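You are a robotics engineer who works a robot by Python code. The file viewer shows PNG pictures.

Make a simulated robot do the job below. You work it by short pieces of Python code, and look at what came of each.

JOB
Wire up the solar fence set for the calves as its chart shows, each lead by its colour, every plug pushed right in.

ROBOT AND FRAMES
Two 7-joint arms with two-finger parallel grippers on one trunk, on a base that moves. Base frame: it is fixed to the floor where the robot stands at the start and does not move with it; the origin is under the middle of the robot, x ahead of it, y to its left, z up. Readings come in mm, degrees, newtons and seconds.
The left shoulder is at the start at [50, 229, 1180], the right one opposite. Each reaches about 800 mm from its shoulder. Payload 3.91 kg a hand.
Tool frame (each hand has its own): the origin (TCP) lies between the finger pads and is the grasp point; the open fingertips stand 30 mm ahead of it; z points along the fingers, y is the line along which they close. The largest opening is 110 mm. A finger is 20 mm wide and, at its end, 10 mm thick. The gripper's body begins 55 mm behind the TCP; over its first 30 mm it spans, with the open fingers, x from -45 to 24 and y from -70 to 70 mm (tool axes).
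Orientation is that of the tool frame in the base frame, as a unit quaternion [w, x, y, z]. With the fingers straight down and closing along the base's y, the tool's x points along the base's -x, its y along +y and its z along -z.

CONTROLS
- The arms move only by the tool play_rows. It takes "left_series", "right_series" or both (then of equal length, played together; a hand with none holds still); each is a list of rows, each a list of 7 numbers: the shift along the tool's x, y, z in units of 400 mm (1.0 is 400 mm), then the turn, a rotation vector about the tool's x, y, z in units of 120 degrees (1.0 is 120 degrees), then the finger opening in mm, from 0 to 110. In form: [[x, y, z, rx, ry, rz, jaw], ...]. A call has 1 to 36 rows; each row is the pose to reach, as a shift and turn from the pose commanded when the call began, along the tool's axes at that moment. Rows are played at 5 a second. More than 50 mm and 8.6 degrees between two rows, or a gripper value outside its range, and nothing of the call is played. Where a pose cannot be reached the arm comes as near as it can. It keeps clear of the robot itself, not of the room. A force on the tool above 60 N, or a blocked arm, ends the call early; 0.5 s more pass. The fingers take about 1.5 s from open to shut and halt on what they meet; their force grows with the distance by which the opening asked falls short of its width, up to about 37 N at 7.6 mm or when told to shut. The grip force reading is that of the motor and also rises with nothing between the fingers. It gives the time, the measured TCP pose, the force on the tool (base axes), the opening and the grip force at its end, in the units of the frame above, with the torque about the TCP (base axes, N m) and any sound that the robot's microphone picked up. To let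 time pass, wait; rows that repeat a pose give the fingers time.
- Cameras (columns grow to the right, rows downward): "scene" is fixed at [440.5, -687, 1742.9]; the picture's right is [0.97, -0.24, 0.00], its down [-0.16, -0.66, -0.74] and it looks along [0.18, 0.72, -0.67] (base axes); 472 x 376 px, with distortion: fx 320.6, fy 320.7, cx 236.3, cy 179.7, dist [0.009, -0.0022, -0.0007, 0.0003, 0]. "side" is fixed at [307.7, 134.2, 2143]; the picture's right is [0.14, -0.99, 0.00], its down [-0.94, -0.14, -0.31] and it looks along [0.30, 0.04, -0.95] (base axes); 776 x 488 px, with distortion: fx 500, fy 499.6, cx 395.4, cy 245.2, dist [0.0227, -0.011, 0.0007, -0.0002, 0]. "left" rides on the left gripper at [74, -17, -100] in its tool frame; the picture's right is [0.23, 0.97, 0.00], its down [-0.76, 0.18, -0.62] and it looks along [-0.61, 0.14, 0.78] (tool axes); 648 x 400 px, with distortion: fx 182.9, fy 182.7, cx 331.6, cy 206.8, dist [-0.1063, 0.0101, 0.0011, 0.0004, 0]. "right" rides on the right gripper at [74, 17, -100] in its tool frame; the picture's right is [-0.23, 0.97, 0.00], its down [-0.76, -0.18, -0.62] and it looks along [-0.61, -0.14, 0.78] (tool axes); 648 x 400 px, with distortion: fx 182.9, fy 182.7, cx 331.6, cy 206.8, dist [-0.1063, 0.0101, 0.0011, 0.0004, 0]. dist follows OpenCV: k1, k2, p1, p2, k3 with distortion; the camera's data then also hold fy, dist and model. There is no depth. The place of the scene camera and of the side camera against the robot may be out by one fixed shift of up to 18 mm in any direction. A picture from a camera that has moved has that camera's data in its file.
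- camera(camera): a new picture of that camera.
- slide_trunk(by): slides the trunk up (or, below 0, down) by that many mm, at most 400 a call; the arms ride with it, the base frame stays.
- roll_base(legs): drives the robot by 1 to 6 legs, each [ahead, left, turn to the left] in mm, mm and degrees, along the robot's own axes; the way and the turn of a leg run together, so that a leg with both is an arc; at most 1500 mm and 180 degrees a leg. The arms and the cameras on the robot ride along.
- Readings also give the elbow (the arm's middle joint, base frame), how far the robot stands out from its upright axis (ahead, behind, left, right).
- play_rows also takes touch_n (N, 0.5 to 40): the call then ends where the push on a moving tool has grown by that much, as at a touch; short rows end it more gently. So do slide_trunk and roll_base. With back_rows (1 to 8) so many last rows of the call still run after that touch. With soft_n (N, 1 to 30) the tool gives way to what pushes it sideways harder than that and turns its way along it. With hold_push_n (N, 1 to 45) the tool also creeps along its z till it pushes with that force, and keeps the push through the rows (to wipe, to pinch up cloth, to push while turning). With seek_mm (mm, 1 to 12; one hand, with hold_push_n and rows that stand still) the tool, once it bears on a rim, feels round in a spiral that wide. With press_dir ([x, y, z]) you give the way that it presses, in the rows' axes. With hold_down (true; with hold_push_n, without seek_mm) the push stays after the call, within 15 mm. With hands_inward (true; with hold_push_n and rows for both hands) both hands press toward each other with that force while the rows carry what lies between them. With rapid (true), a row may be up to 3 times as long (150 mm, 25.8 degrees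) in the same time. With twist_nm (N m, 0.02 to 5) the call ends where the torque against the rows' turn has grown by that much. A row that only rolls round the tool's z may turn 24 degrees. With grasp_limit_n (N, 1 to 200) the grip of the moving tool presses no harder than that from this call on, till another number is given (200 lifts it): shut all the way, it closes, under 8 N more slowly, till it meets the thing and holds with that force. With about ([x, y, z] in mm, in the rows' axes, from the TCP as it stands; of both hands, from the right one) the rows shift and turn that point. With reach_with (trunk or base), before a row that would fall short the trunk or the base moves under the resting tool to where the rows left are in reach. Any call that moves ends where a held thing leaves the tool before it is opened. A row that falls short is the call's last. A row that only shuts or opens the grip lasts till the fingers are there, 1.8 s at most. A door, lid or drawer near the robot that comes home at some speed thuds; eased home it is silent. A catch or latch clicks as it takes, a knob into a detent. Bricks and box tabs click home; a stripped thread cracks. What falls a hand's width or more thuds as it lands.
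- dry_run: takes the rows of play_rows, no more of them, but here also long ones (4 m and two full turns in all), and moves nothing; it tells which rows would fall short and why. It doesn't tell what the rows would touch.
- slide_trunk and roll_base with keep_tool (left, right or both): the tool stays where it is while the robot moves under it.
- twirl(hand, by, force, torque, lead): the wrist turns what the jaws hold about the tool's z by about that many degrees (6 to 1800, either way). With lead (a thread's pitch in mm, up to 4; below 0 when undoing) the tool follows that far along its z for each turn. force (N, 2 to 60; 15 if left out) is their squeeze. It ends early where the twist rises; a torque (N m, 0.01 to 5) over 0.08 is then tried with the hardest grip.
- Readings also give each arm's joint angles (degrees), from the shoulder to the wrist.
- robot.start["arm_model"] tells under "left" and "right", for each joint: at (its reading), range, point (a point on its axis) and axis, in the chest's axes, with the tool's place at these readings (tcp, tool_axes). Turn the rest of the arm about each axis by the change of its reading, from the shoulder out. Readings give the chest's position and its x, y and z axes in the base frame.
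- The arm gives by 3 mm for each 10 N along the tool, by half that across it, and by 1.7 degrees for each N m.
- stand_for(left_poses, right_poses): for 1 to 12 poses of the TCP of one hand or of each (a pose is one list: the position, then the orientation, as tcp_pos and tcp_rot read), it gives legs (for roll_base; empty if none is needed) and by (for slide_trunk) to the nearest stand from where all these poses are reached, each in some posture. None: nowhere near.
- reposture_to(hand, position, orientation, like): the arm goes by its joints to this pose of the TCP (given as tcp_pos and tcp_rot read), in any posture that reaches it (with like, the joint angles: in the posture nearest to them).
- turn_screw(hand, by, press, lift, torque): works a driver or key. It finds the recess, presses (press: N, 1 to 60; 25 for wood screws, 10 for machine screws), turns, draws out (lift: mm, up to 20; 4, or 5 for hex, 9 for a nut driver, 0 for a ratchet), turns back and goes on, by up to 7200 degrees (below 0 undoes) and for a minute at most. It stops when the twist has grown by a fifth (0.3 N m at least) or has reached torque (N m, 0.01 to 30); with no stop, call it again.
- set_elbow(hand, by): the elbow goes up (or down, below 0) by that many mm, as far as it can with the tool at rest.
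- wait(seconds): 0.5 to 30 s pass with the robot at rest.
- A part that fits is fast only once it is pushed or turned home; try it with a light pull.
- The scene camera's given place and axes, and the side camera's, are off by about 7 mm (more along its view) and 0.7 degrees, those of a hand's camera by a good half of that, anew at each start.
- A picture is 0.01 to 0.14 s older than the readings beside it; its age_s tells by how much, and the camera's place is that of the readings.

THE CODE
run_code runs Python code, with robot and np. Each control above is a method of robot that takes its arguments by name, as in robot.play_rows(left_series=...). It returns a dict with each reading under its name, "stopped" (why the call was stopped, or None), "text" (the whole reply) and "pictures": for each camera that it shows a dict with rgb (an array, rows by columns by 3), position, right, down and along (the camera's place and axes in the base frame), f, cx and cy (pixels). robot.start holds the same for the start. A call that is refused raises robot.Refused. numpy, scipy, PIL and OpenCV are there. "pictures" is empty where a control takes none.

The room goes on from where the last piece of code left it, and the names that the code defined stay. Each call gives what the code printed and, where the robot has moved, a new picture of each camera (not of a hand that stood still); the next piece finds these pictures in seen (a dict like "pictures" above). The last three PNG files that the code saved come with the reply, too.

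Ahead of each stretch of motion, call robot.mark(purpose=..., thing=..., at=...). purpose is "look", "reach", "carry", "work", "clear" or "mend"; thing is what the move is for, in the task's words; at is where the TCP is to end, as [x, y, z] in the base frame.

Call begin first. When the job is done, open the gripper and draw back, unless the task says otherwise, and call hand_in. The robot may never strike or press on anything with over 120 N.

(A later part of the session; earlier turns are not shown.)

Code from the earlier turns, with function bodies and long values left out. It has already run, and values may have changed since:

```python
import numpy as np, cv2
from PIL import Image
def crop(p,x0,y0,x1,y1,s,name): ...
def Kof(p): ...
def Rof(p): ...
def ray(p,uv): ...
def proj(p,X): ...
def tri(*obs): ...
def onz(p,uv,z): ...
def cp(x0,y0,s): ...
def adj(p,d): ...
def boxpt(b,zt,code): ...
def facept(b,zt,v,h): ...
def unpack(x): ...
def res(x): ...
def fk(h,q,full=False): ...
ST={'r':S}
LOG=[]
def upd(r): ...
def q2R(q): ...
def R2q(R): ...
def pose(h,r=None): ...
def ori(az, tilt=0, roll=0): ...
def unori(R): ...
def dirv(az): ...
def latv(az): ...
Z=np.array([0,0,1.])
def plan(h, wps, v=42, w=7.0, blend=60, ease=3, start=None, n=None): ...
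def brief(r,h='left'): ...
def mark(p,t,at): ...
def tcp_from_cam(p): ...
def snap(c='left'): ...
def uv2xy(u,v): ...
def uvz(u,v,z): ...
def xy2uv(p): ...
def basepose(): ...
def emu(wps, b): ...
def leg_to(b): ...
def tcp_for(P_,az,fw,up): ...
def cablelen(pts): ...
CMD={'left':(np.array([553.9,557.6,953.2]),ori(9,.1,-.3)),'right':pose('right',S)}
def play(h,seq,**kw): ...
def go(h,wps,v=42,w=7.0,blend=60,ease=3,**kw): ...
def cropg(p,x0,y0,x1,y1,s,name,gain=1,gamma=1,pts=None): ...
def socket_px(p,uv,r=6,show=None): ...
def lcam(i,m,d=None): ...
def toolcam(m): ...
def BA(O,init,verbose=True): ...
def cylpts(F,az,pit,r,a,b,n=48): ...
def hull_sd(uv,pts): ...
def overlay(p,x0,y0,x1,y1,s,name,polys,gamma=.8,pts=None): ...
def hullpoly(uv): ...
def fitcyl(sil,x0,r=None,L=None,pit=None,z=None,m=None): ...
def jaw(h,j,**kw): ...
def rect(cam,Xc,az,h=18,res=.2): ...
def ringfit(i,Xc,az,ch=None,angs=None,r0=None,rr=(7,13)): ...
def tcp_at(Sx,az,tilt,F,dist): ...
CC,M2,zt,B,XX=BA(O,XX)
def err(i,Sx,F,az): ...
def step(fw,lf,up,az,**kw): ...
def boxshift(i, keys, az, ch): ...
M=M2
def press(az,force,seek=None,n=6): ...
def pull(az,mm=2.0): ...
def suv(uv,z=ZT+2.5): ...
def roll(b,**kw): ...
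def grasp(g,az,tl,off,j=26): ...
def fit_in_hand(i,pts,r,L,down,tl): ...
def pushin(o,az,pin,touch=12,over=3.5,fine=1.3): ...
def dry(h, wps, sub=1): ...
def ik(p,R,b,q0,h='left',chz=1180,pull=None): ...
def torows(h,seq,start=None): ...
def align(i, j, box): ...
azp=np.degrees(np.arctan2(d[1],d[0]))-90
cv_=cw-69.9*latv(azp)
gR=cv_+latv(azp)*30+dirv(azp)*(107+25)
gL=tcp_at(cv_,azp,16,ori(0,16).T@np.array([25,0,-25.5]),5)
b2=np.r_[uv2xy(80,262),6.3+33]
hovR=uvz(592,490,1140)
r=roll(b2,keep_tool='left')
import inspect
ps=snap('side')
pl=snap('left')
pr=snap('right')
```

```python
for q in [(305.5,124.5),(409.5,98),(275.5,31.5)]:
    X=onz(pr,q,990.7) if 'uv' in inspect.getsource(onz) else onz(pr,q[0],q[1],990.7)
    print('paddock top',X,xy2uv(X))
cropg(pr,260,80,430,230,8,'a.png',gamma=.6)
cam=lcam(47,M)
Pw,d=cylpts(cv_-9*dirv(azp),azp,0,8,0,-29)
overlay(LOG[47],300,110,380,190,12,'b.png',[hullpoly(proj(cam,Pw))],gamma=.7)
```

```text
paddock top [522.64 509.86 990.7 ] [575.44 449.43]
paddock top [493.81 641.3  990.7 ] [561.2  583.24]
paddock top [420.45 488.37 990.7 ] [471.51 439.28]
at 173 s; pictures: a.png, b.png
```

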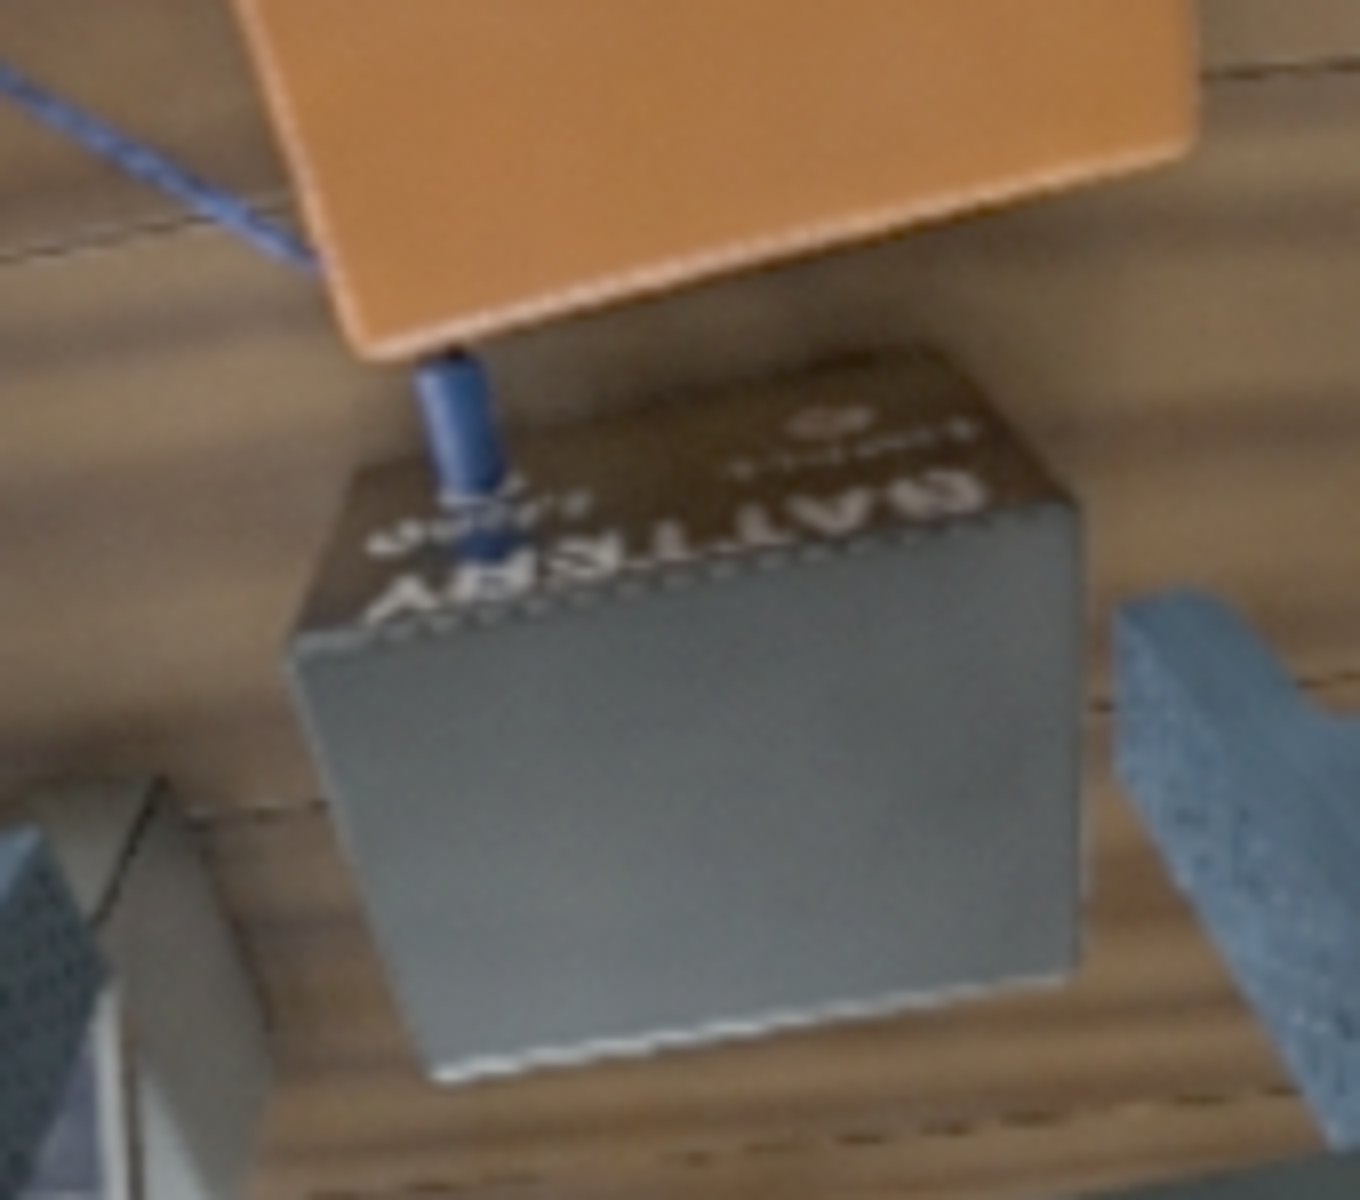

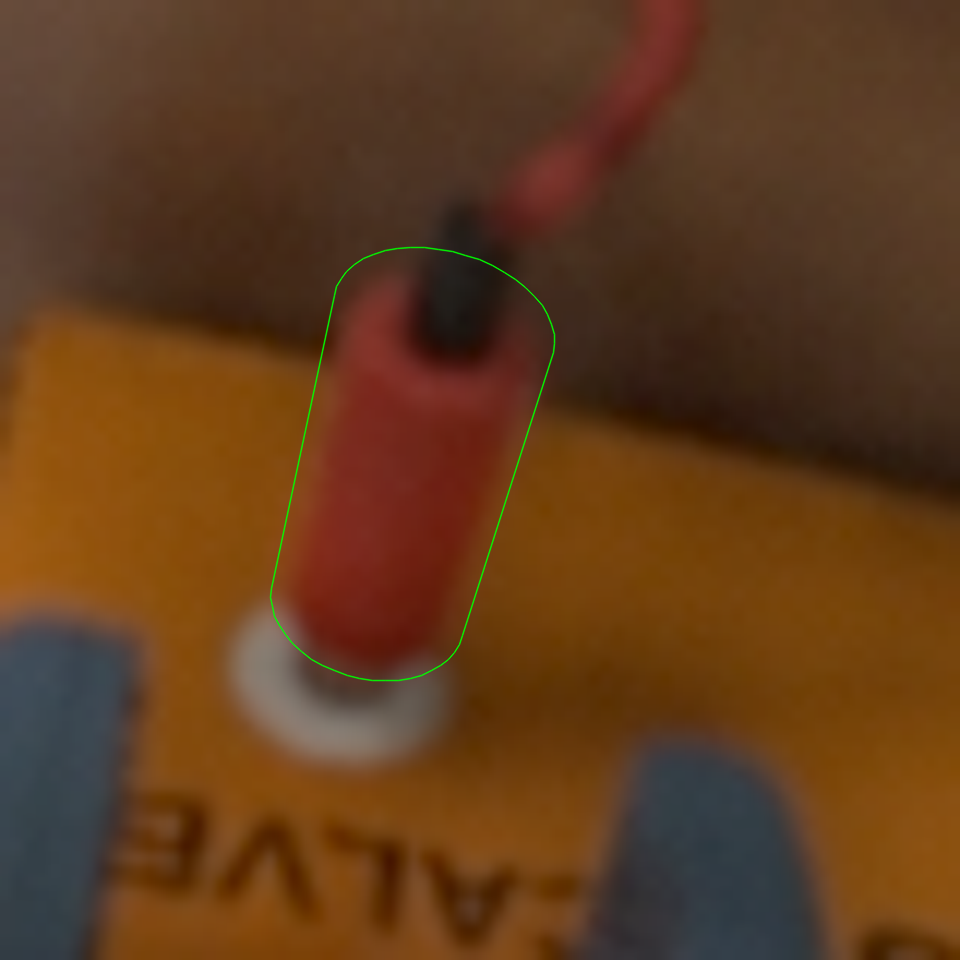

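```python
def onplane(p,uv,X,az):
    o,d=ray(p,uv);n=dirv(az);return o+d*((X-o)@n)/(d@n)
for q in [(296.0,162.),(394.3,142.5),(304,138.5),(376,123),(363.3,132.2)]:
    X=onplane(pr,q,XX['CHARGE2'],9.4);print(X,xy2uv(X))
def pad2(a,b):
    n=max(len(a),len(b));return a+[a[-1]]*(n-len(a)),b+[b[-1]]*(n-len(b))
def play2(sl,sr,**kw):
    sl,sr=pad2(sl,sr);assert len(sl)<=36
    r=upd(robot.play_rows(left_series=torows('left',sl,CMD['left']),right_series=torows('right',sr,CMD['right']),**kw))
    for h,s in(('left',sl),('right',sr)):
        ST['jaw'][h]=s[-1][2]
        CMD[h]=pose(h) if (r['stopped'] or 'hold_push_n' in kw or 'soft_n' in kw) else (s[-1][0],s[-1][1])
    brief(r,'left');brief(r,'right');return r
print(CMD['left'][0],unori(CMD['left'][1]),CMD['right'][0],unori(CMD['right'][1]))
gL=cv_-(9+24.5)*dirv(azp)+21*Z
print(gL,gR)
dry('right',[(gR+Z*70,(12.5,0),24),(gR,(12.5,0),24),(gR-45*dirv(azp),(12.5,0),24)])
dry('left',[(gL,(azp,20.5),24),(gL+10*dirv(azp),(azp,20.5),24),(gL-25*dirv(azp),(azp,20.5),24)])
```

```text
[574.43 489.79 992.22] [624.71 423.79]
[551.16 630.34 989.67] [617.   566.06]
[574.77 487.73 881.8 ] [624.82 421.71]
[551.67 627.28 876.29] [617.17 562.96]
[556.64 597.28 918.2 ] [618.82 532.59]
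[374.25 513.59 986.32] [12.57 19.8   0.2 ] [ 539.6  544.2 1140.4] [10.78 -0.11  0.01]
[378.35 513.04 943.9 ] [533.   579.18 955.  ]
3 every row is in reach
3 every row is in reach
at 173 s; pictures: scene, side
```

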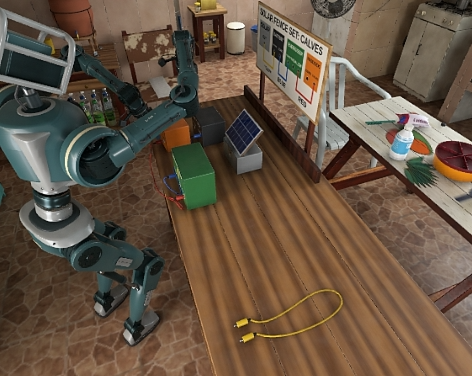

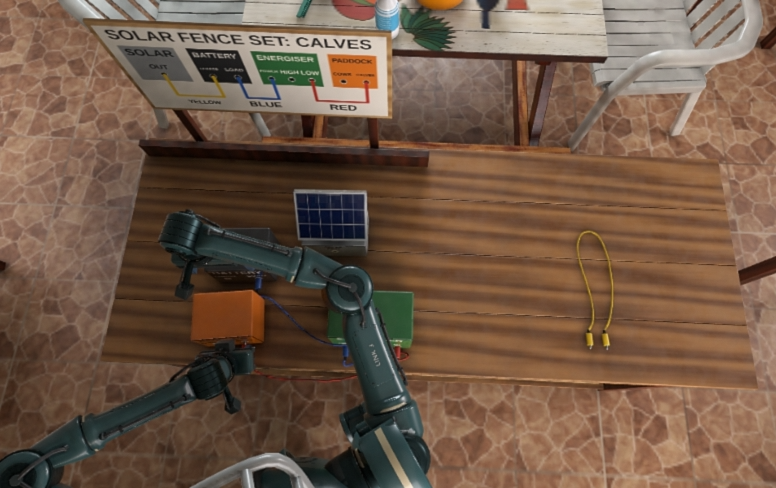

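```python
CMD['left']=(np.array([377.45,513.2,986.15]),ori(12.1,20.45,-.1))
mark('mend','red plug in CALVES, with the paddock box steadied from behind',gL)
sr=plan('right',[(gR+Z*95,(12.7,0),30),(gR,(12.7,0),24)],v=30,blend=30,start=CMD['right'])
sl=plan('left',[(gL,(azp,20.5),26)],start=CMD['left'],n=len(sr))
print(len(sr))
r=play2(sl,sr)
pl=snap('left');pr=snap('right')
cropg(pl,270,130,400,230,8,'a.png',gamma=.7)
cropg(pr,200,60,460,260,4,'b.png',gamma=.6)
```

```text
9
t 175.6 stopped: None | tcp [376.3 513.3 944. ] ori [12.59 20.51 -0.06] F [0.1, 0.4, 0.2] T [-0.02, 0.0, 0.02] gap 26.0 grip 0.1 q [99.8, 17.4, -108.6, 113.1, 71.8, -65.3, 75.0] elbow [130.5, 717.9, 1214.0]
   > left joints allow a turn about the tool's z of: [250.0, -130.0]
   > right joints allow a turn about the tool's z of: [100.0, -240.0]
t 175.6 stopped: None | tcp [533.3 578.1 955.8] ori [12.63 -0.09  0.24] F [-0.5, 0.1, 0.0] T [0.0, 0.01, 0.0] gap 24.1 grip 0.1 q [85.1, 11.6, -85.5, 60.4, 84.2, -90.5, 75.0] elbow [500.9, 279.2, 1143.0]
   > left joints allow a turn about the tool's z of: [250.0, -130.0]
   > right joints allow a turn about the tool's z of: [100.0, -240.0]
LOG 48 [378.3  515.08 944.61] [12.65 20.44 -0.11]
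at 176 s; pictures: scene, right, left, side, a.png, b.png
```

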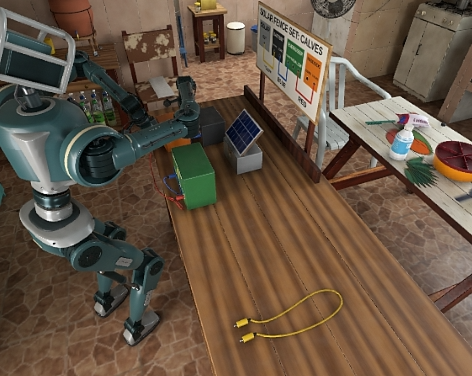

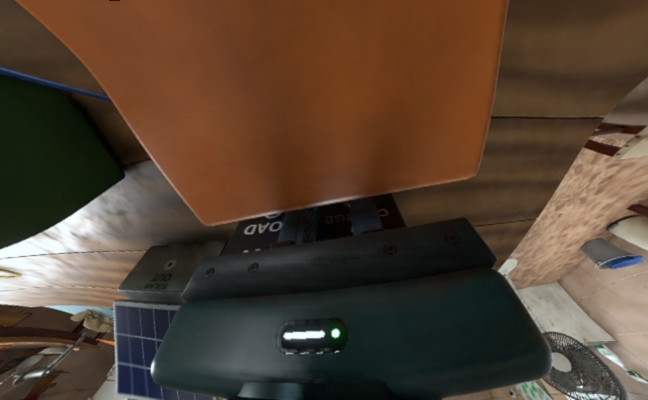

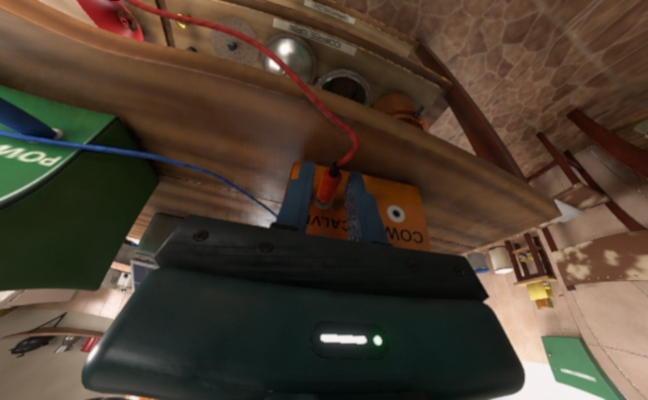

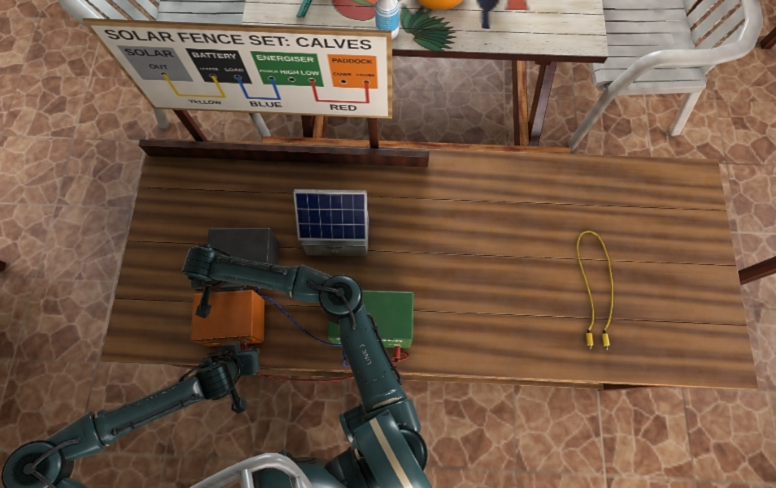

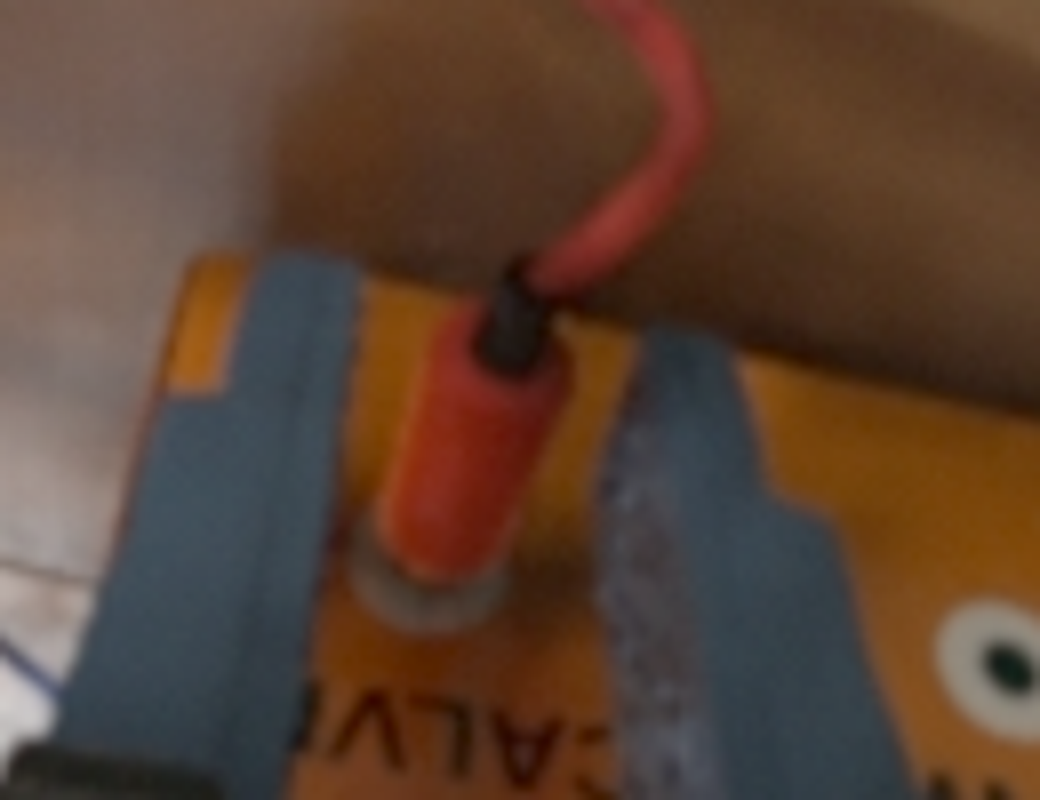

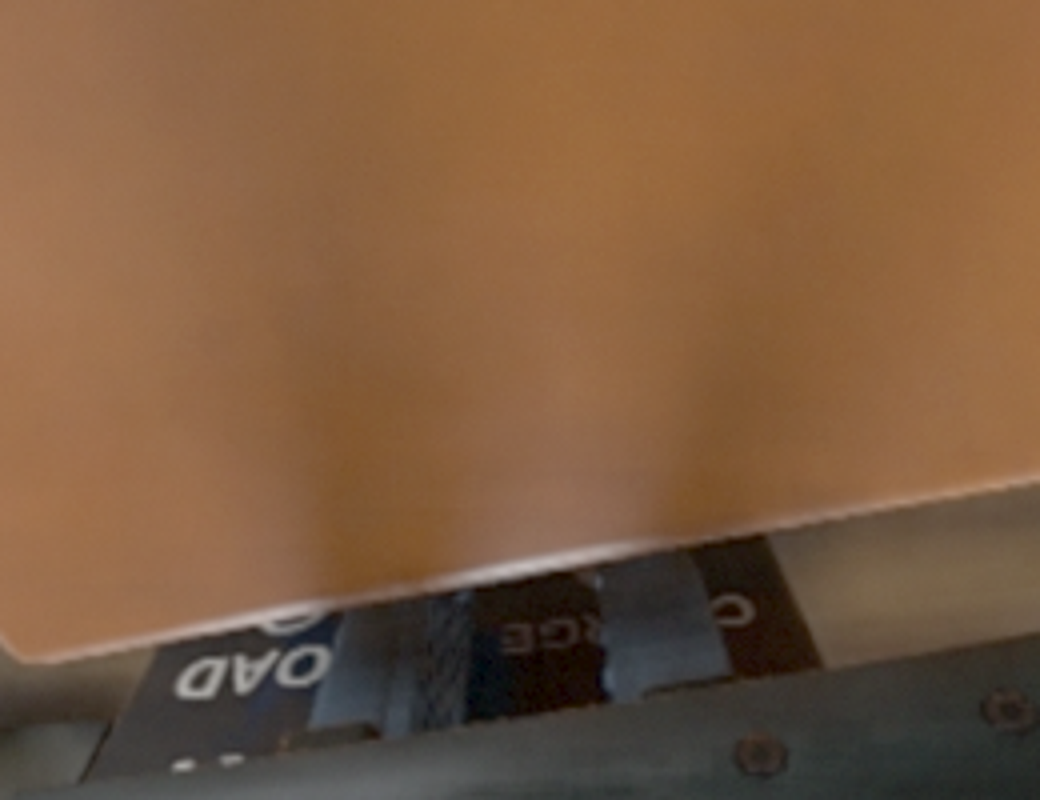

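```python
azr=12.8
mark('mend','paddock box, steadied from behind',gR-13*dirv(azr))
p0=CMD['right'][0]
seq=[(p0-dirv(azr)*s,ori(azr,t),24) for s,t in [(2,-1.5),(5,-3.5),(8,-5),(10,-5),(11.5,-5),(13,-5),(14.5,-5),(16,-5),(17.5,-5),(19,-5)]]
r=play('right',seq,touch_n=2.5)
print('moved',(pose('right')[0]-p0)@dirv(azr))
mark('reach','red plug in CALVES',gL)
r=jaw('left',0)
print(r['right_ft_force'],r['right_wrist_torque'])
pl=snap('left');cropg(pl,270,130,400,230,8,'a.png',gamma=.7)
```

```text
t 177.3 stopped: stopped in row 6 (right hand): the force on the tool changed by as much as was asked; the commanded pose now lies on the row's line, as far along as the tool got | tcp [523.2 576.8 955.4] ori [12.53 -5.09 -0.13] F [-0.1, -0.4, -0.6] T [0.02, -0.04, -0.02] gap 24.1 grip 0.0 q [84.3, 10.7, -83.7, 58.0, 87.4, -92.9, 73.6] elbow [496.2, 283.3, 1140.0]
   > right joints allow a turn about the tool's z of: [100.0, -240.0]
   > stopped in row 6 (right hand): the force on the tool changed by as much as was asked; the commanded pose now lies on the row's line, as far along as the tool got
moved -10.081174157300495
t 178.1 stopped: None | tcp [379.1 512.3 944. ] ori [12.48 20.62 -0.05] F [1.5, -3.3, -0.2] T [-0.03, 0.01, -0.12] gap 12.4 grip 37.0 q [99.7, 17.4, -108.5, 113.1, 71.8, -65.2, 74.8] elbow [134.0, 722.5, 1214.0]
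   > left joints allow a turn about the tool's z of: [250.0, -130.0]
[0.7, 0.6, -0.2] [0.02, -0.01, 0.0]
LOG 49 [377.35 513.17 943.65] [12.48 20.57 -0.07]
at 178 s; pictures: scene, right, left, side, a.png
```

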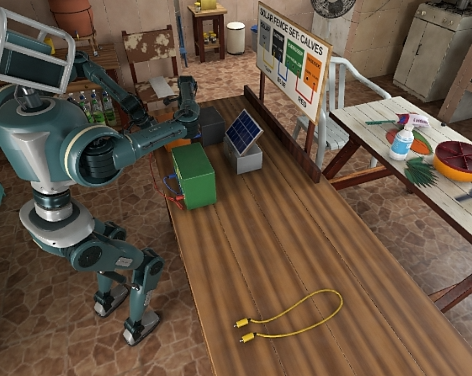

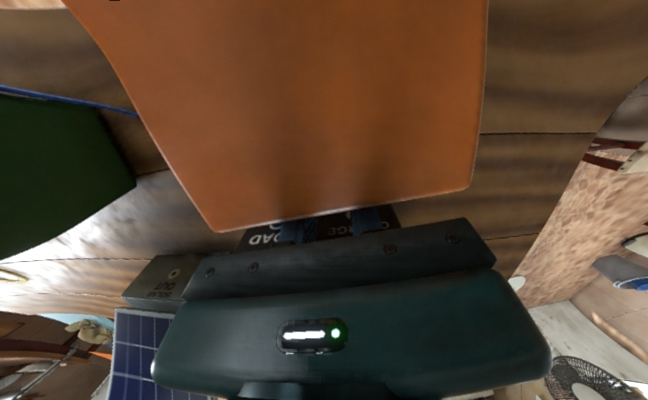

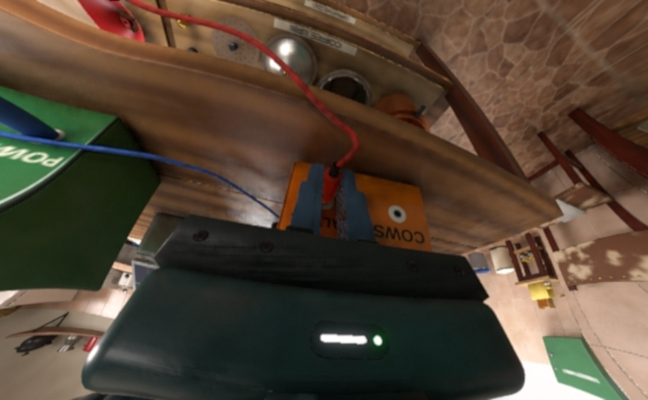

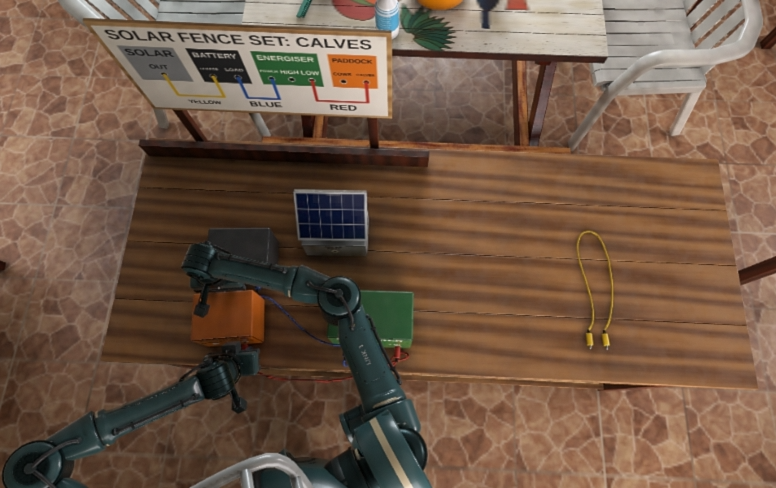

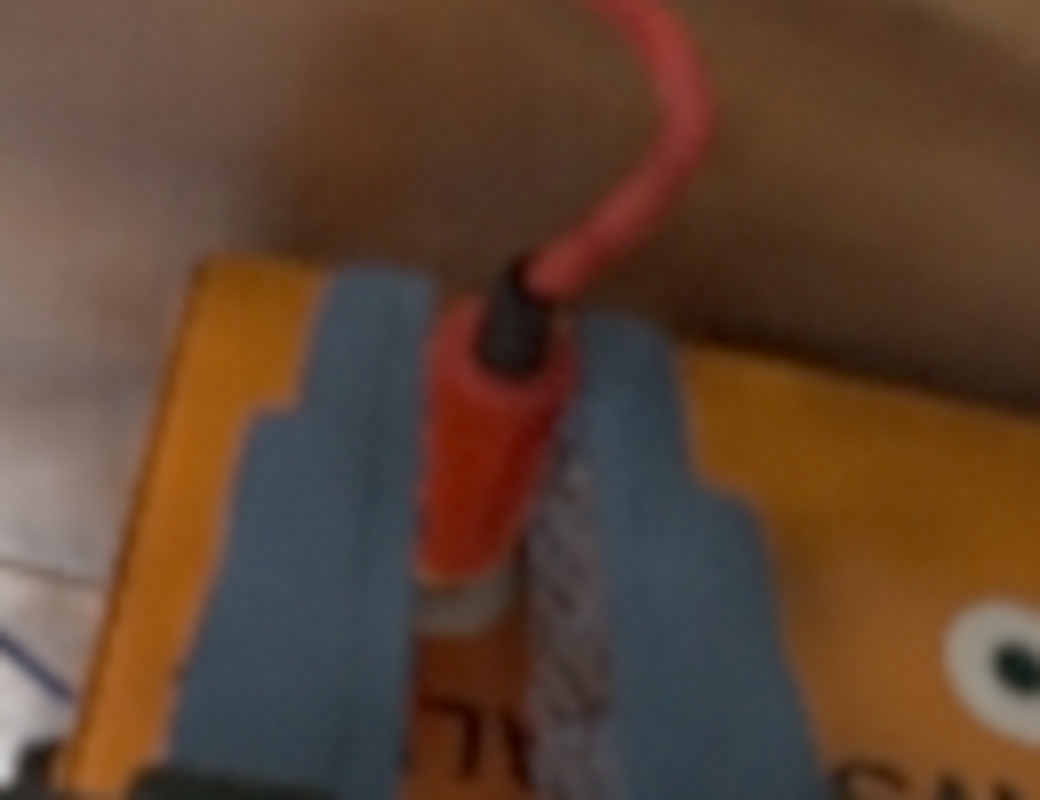

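```python
pL,RL=CMD['left'];pR,RR=CMD['right'];L0=pose('left')[0];R0_=pose('right')[0]
mark('work','red plug pushed right in to CALVES',pL+9*dirv(azp))
N=10
sl=[(pL+dirv(azp)*13*k/N-latv(azp)*.6*min(1,k/2),RL,0) for k in range(1,N+1)]
sr=[(pR-dirv(azp)*4*min(1,k/5),RR,24) for k in range(1,N+1)]
r=play2(sl,sr,touch_n=22)
print('L',(pose('left')[0]-L0)@dirv(azp),'R',(pose('right')[0]-R0_)@dirv(azp))
pl=snap('left');cropg(pl,270,130,400,230,8,'a.png',gamma=.7)
```

```text
t 180.4 stopped: None | tcp [385.1 514.5 943.1] ori [12.57 20.14 -0.13] F [-13.9, -3.9, 3.9] T [0.0, 0.0, -0.05] gap 12.4 grip 36.9 q [99.4, 16.5, -108.1, 110.7, 73.1, -65.2, 73.0] elbow [133.8, 718.5, 1212.0]
   > left joints allow a turn about the tool's z of: [250.0, -140.0]
   > right joints allow a turn about the tool's z of: [100.0, -240.0]
   > heard: snap
t 180.4 stopped: None | tcp [522.3 575.1 954.8] ori [12.29 -4.16 -0.13] F [10.3, 2.2, -0.6] T [0.05, -0.29, 0.04] gap 24.1 grip 0.0 q [84.2, 11.2, -83.8, 59.3, 86.7, -92.7, 74.5] elbow [499.9, 282.2, 1138.3]
   > left joints allow a turn about the tool's z of: [250.0, -140.0]
   > right joints allow a turn about the tool's z of: [100.0, -240.0]
   > heard: snap
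L 6.3394264961197635 R -1.21170500254405
LOG 50 [386.43 515.26 944.75] [12.57 20.08 -0.11]
at 180 s; pictures: scene, left, side, a.png
```

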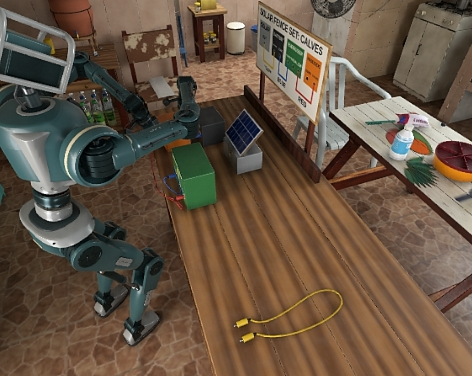

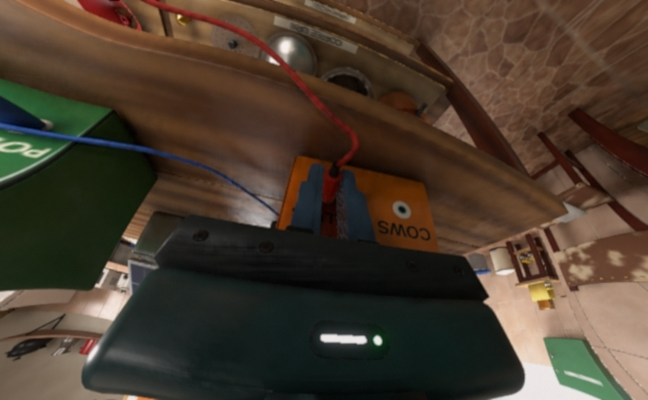

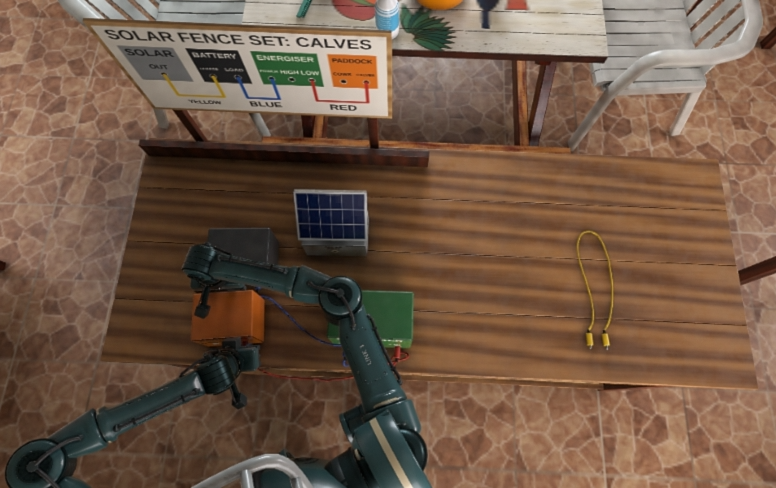

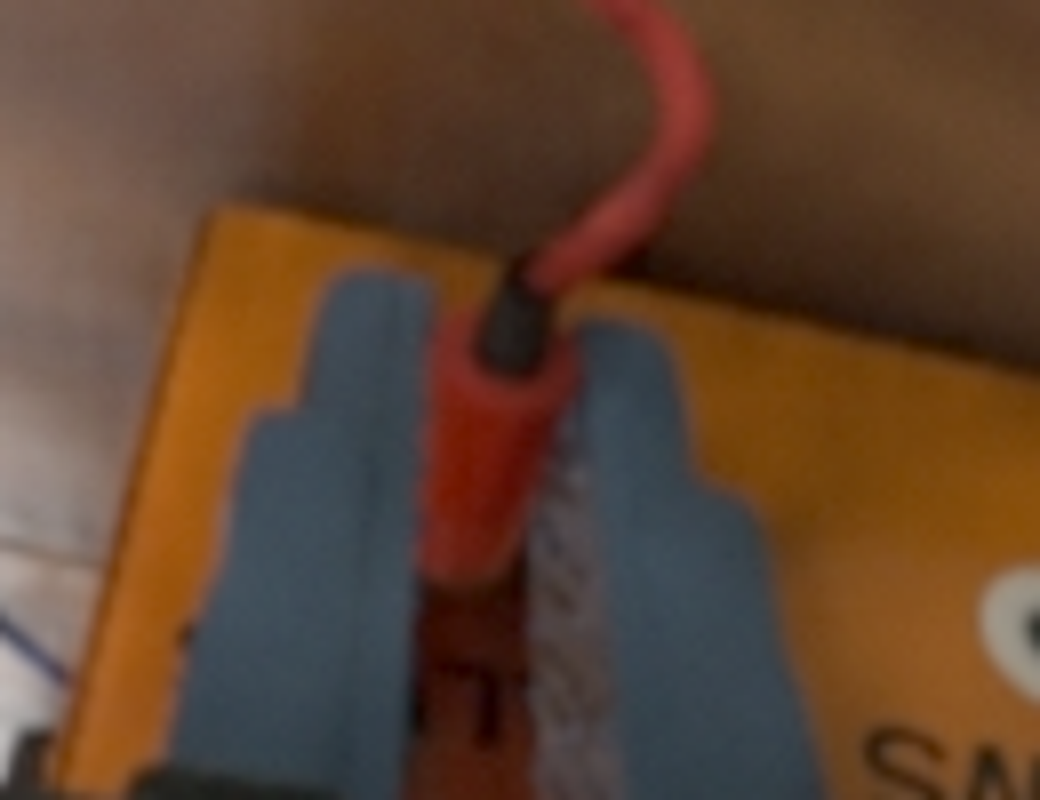

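```python
pL,RL=CMD['left'];pR,RR=CMD['right']
N=6
sl=[(pL+dirv(azp)*3*k/N,RL,0) for k in range(1,N+1)]
sr=[(pR-dirv(azp)*4*k/N,RR,24) for k in range(1,N+1)]
r=play2(sl,sr,touch_n=9)
print('L',(pose('left')[0]-L0)@dirv(azp),'R',(pose('right')[0]-R0_)@dirv(azp))
pl=snap('left');cropg(pl,270,130,400,230,8,'a.png',gamma=.6)
```

```text
t 182.4 stopped: stopped in row 6 (left hand): the force on the tool changed by as much as was asked; the commanded pose now lies on the row's line, as far along as the tool got | tcp [385.  514.8 943. ] ori [12.31 20.01 -0.31] F [-0.5, -1.9, -0.2] T [-0.07, -0.01, -0.08] gap 12.4 grip 37.0 q [99.2, 16.9, -107.9, 110.9, 73.0, -65.1, 72.7] elbow [133.7, 718.3, 1211.2]
   > left joints allow a turn about the tool's z of: [250.0, -140.0]
   > right joints allow a turn about the tool's z of: [100.0, -240.0]
   > stopped in row 6 (left hand): the force on the tool changed by as much as was asked; the commanded pose now lies on the row's line, as far along as the tool got
t 182.4 stopped: stopped in row 6 (left hand): the force on the tool changed by as much as was asked; the commanded pose now lies on the row's line, as far along as the tool got | tcp [522.3 575.5 955. ] ori [12.54 -4.41 -0.21] F [-0.2, -0.8, 0.0] T [0.02, 0.02, 0.0] gap 24.1 grip 0.0 q [84.2, 11.0, -83.7, 59.0, 86.7, -92.9, 74.3] elbow [500.1, 281.5, 1141.2]
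   > left joints allow a turn about the tool's z of: [250.0, -140.0]
   > right joints allow a turn about the tool's z of: [100.0, -240.0]
   > stopped in row 6 (left hand): the force on the tool changed by as much as was asked; the commanded pose now lies on the row's line, as far along as the tool got
L 6.308811820445729 R -1.122545676689013
LOG 51 [386.96 516.14 944.27] [12.37 20.09 -0.44]
at 182 s; pictures: scene, side, a.png
```

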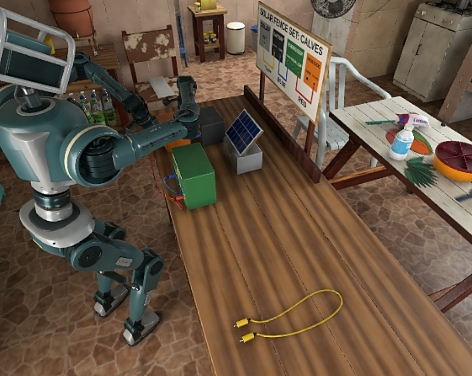

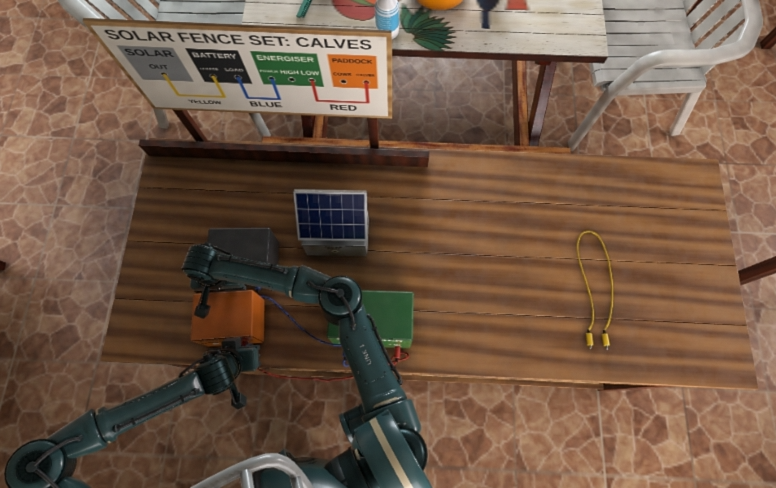

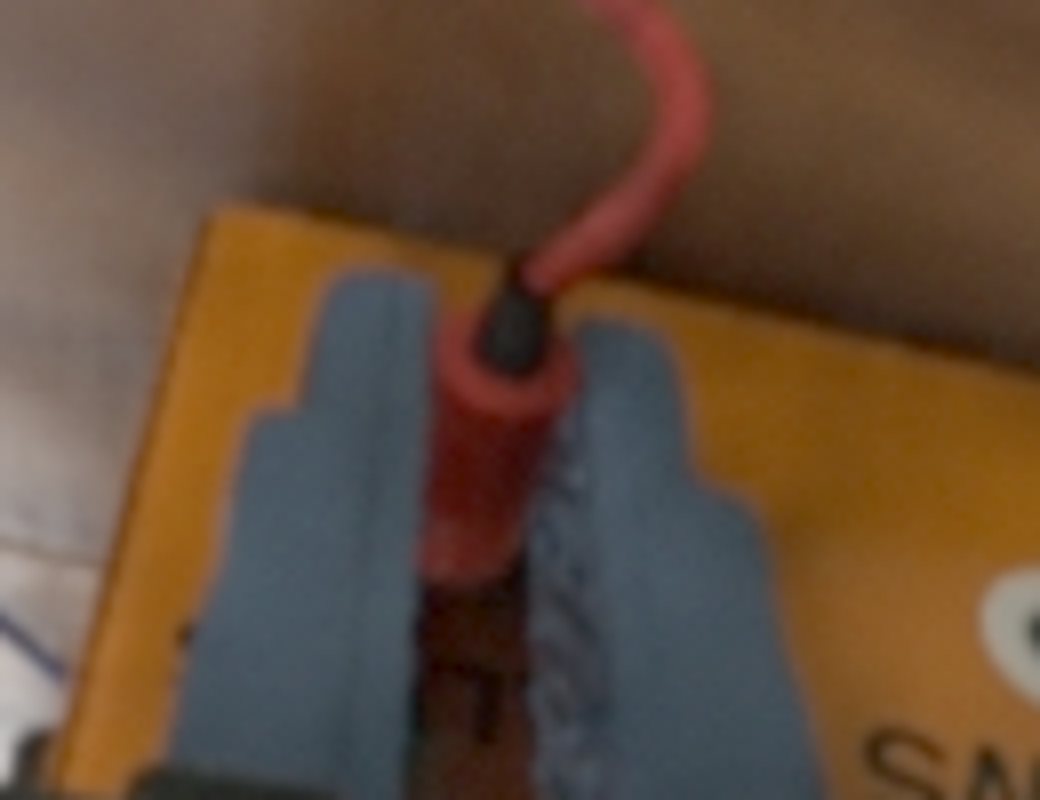

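```python
CMD['left']=((pose('left')[0]+LOG[51]['tcp'][0])/2,CMD['left'][1])
mark('work','red plug in CALVES, light pull to check',CMD['left'][0]-2.5*dirv(azp))
r=pull(azp,2.5)
pl=snap('left');cropg(pl,270,130,400,230,8,'a.png',gamma=.6)
```

```text
t 183.5 stopped: None | tcp [384.8 514.6 942.7] ori [12.48 20.51 -0.04] F [4.2, -1.8, 0.6] T [0.0, -0.05, -0.09] gap 12.4 grip 37.7 q [99.2, 16.9, -108.0, 111.4, 72.2, -65.2, 73.5] elbow [133.7, 718.3, 1211.2]
   > left joints allow a turn about the tool's z of: [250.0, -140.0]
pull N 3.6931181763942256
LOG 52 [386.77 515.05 944.61] [12.4  20.54 -0.05]
at 184 s; pictures: scene, side, a.png
```

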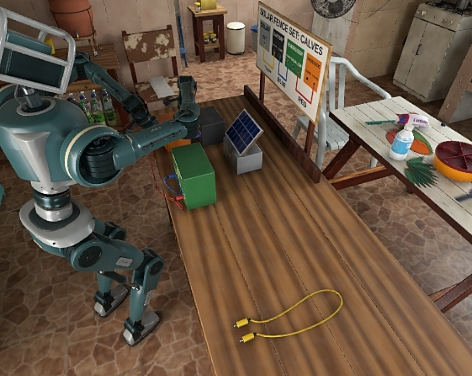

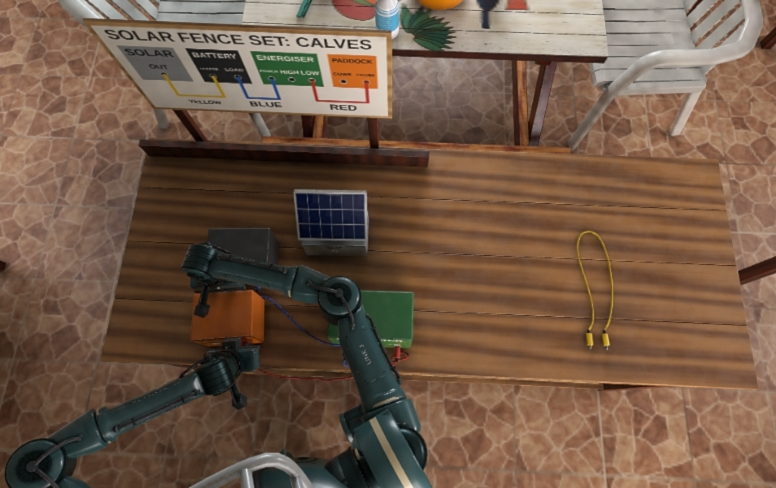

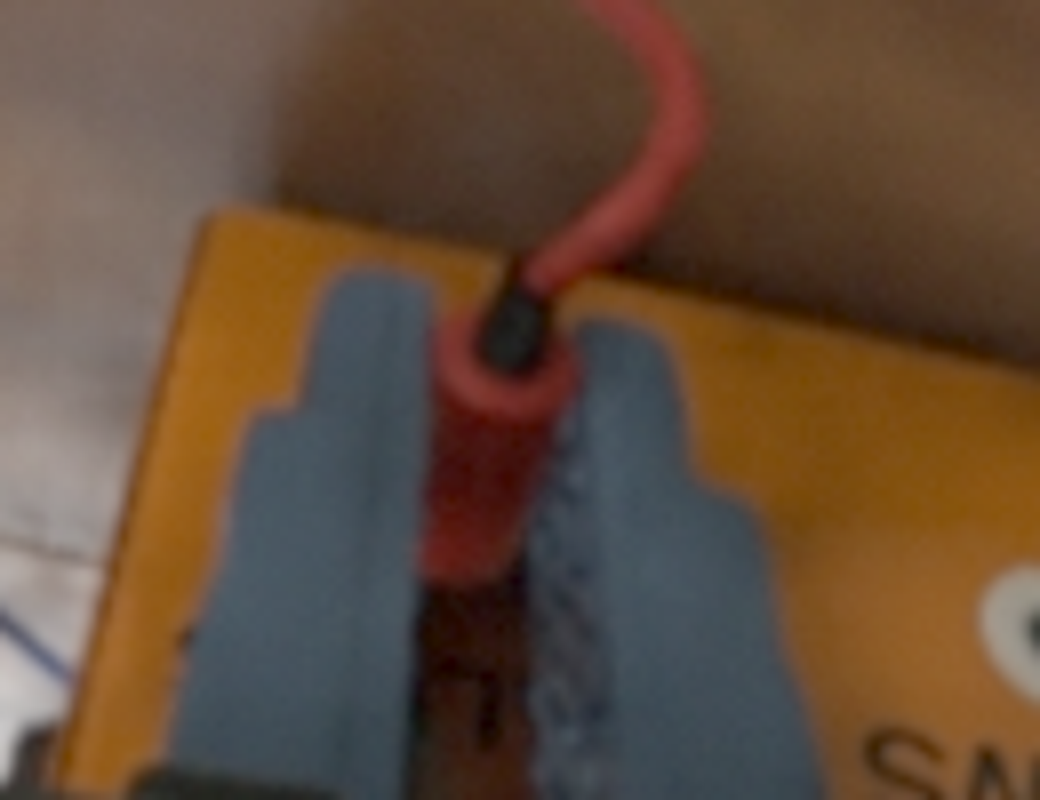

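```python
eL=np.array([330,515,1075.])
mark('clear','red plug in CALVES',eL)
r=jaw('left',28)
pL=CMD['left'][0];pR=CMD['right'][0]
eR=np.array([492.3,567.6,955.3])
mark('mend','paddock box, back to its place',eR)
sl=plan('left',[(pL+Z*45-dirv(azp)*14,(12.5,20),28),(eL,(5,12),28)],v=22,blend=25,start=CMD['left'])
sr=[(pR,CMD['right'][1],24)]*3+plan('right',[(eR,(8.3,-5),24)],v=4.5,ease=2,start=CMD['right'])
print(len(sl),len(sr))
r=play2(sl,sr)
pl=snap('left');ps=snap('side');pr=snap('right')
cropg(pl,200,60,460,260,4,'a.png',gamma=.7)
cropg(ps,150,200,450,420,4,'b.png',gamma=.8)
```

```text
t 184.5 stopped: None | tcp [385.5 514.5 944.3] ori [12.37 20.51 -0.02] F [0.2, 0.9, 0.0] T [-0.02, 0.03, 0.03] gap 28.6 grip 0.1 q [99.2, 17.0, -108.1, 111.5, 72.1, -65.3, 73.4] elbow [133.9, 721.1, 1212.7]
   > left joints allow a turn about the tool's z of: [250.0, -140.0]
9 11
t 187.0 stopped: None | tcp [ 330.   514.1 1073.8] ori [ 5.13 12.55  0.47] F [0.0, -0.3, -0.3] T [-0.01, 0.0, 0.03] gap 28.6 grip 0.0 q [112.2, 24.4, -94.2, 116.3, 99.5, -79.4, 57.8] elbow [86.0, 729.0, 1276.9]
   > left joints allow a turn about the tool's z of: [230.0, -150.0]
   > right joints allow a turn about the tool's z of: [90.0, -250.0]
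t 187.0 stopped: None | tcp [496.2 570.1 956.4] ori [ 8.37 -5.27  0.27] F [6.6, 1.1, -0.4] T [0.03, -0.21, 0.07] gap 24.1 grip 0.0 q [83.3, 13.2, -82.7, 67.1, 86.9, -93.1, 84.3] elbow [504.0, 273.4, 1133.8]
   > left joints allow a turn about the tool's z of: [230.0, -150.0]
   > right joints allow a turn about the tool's z of: [90.0, -250.0]
LOG 53 [ 329.76  514.95 1075.17] [ 5.11 12.39  0.54]
at 187 s; pictures: scene, right, left, side, a.png, b.png
```

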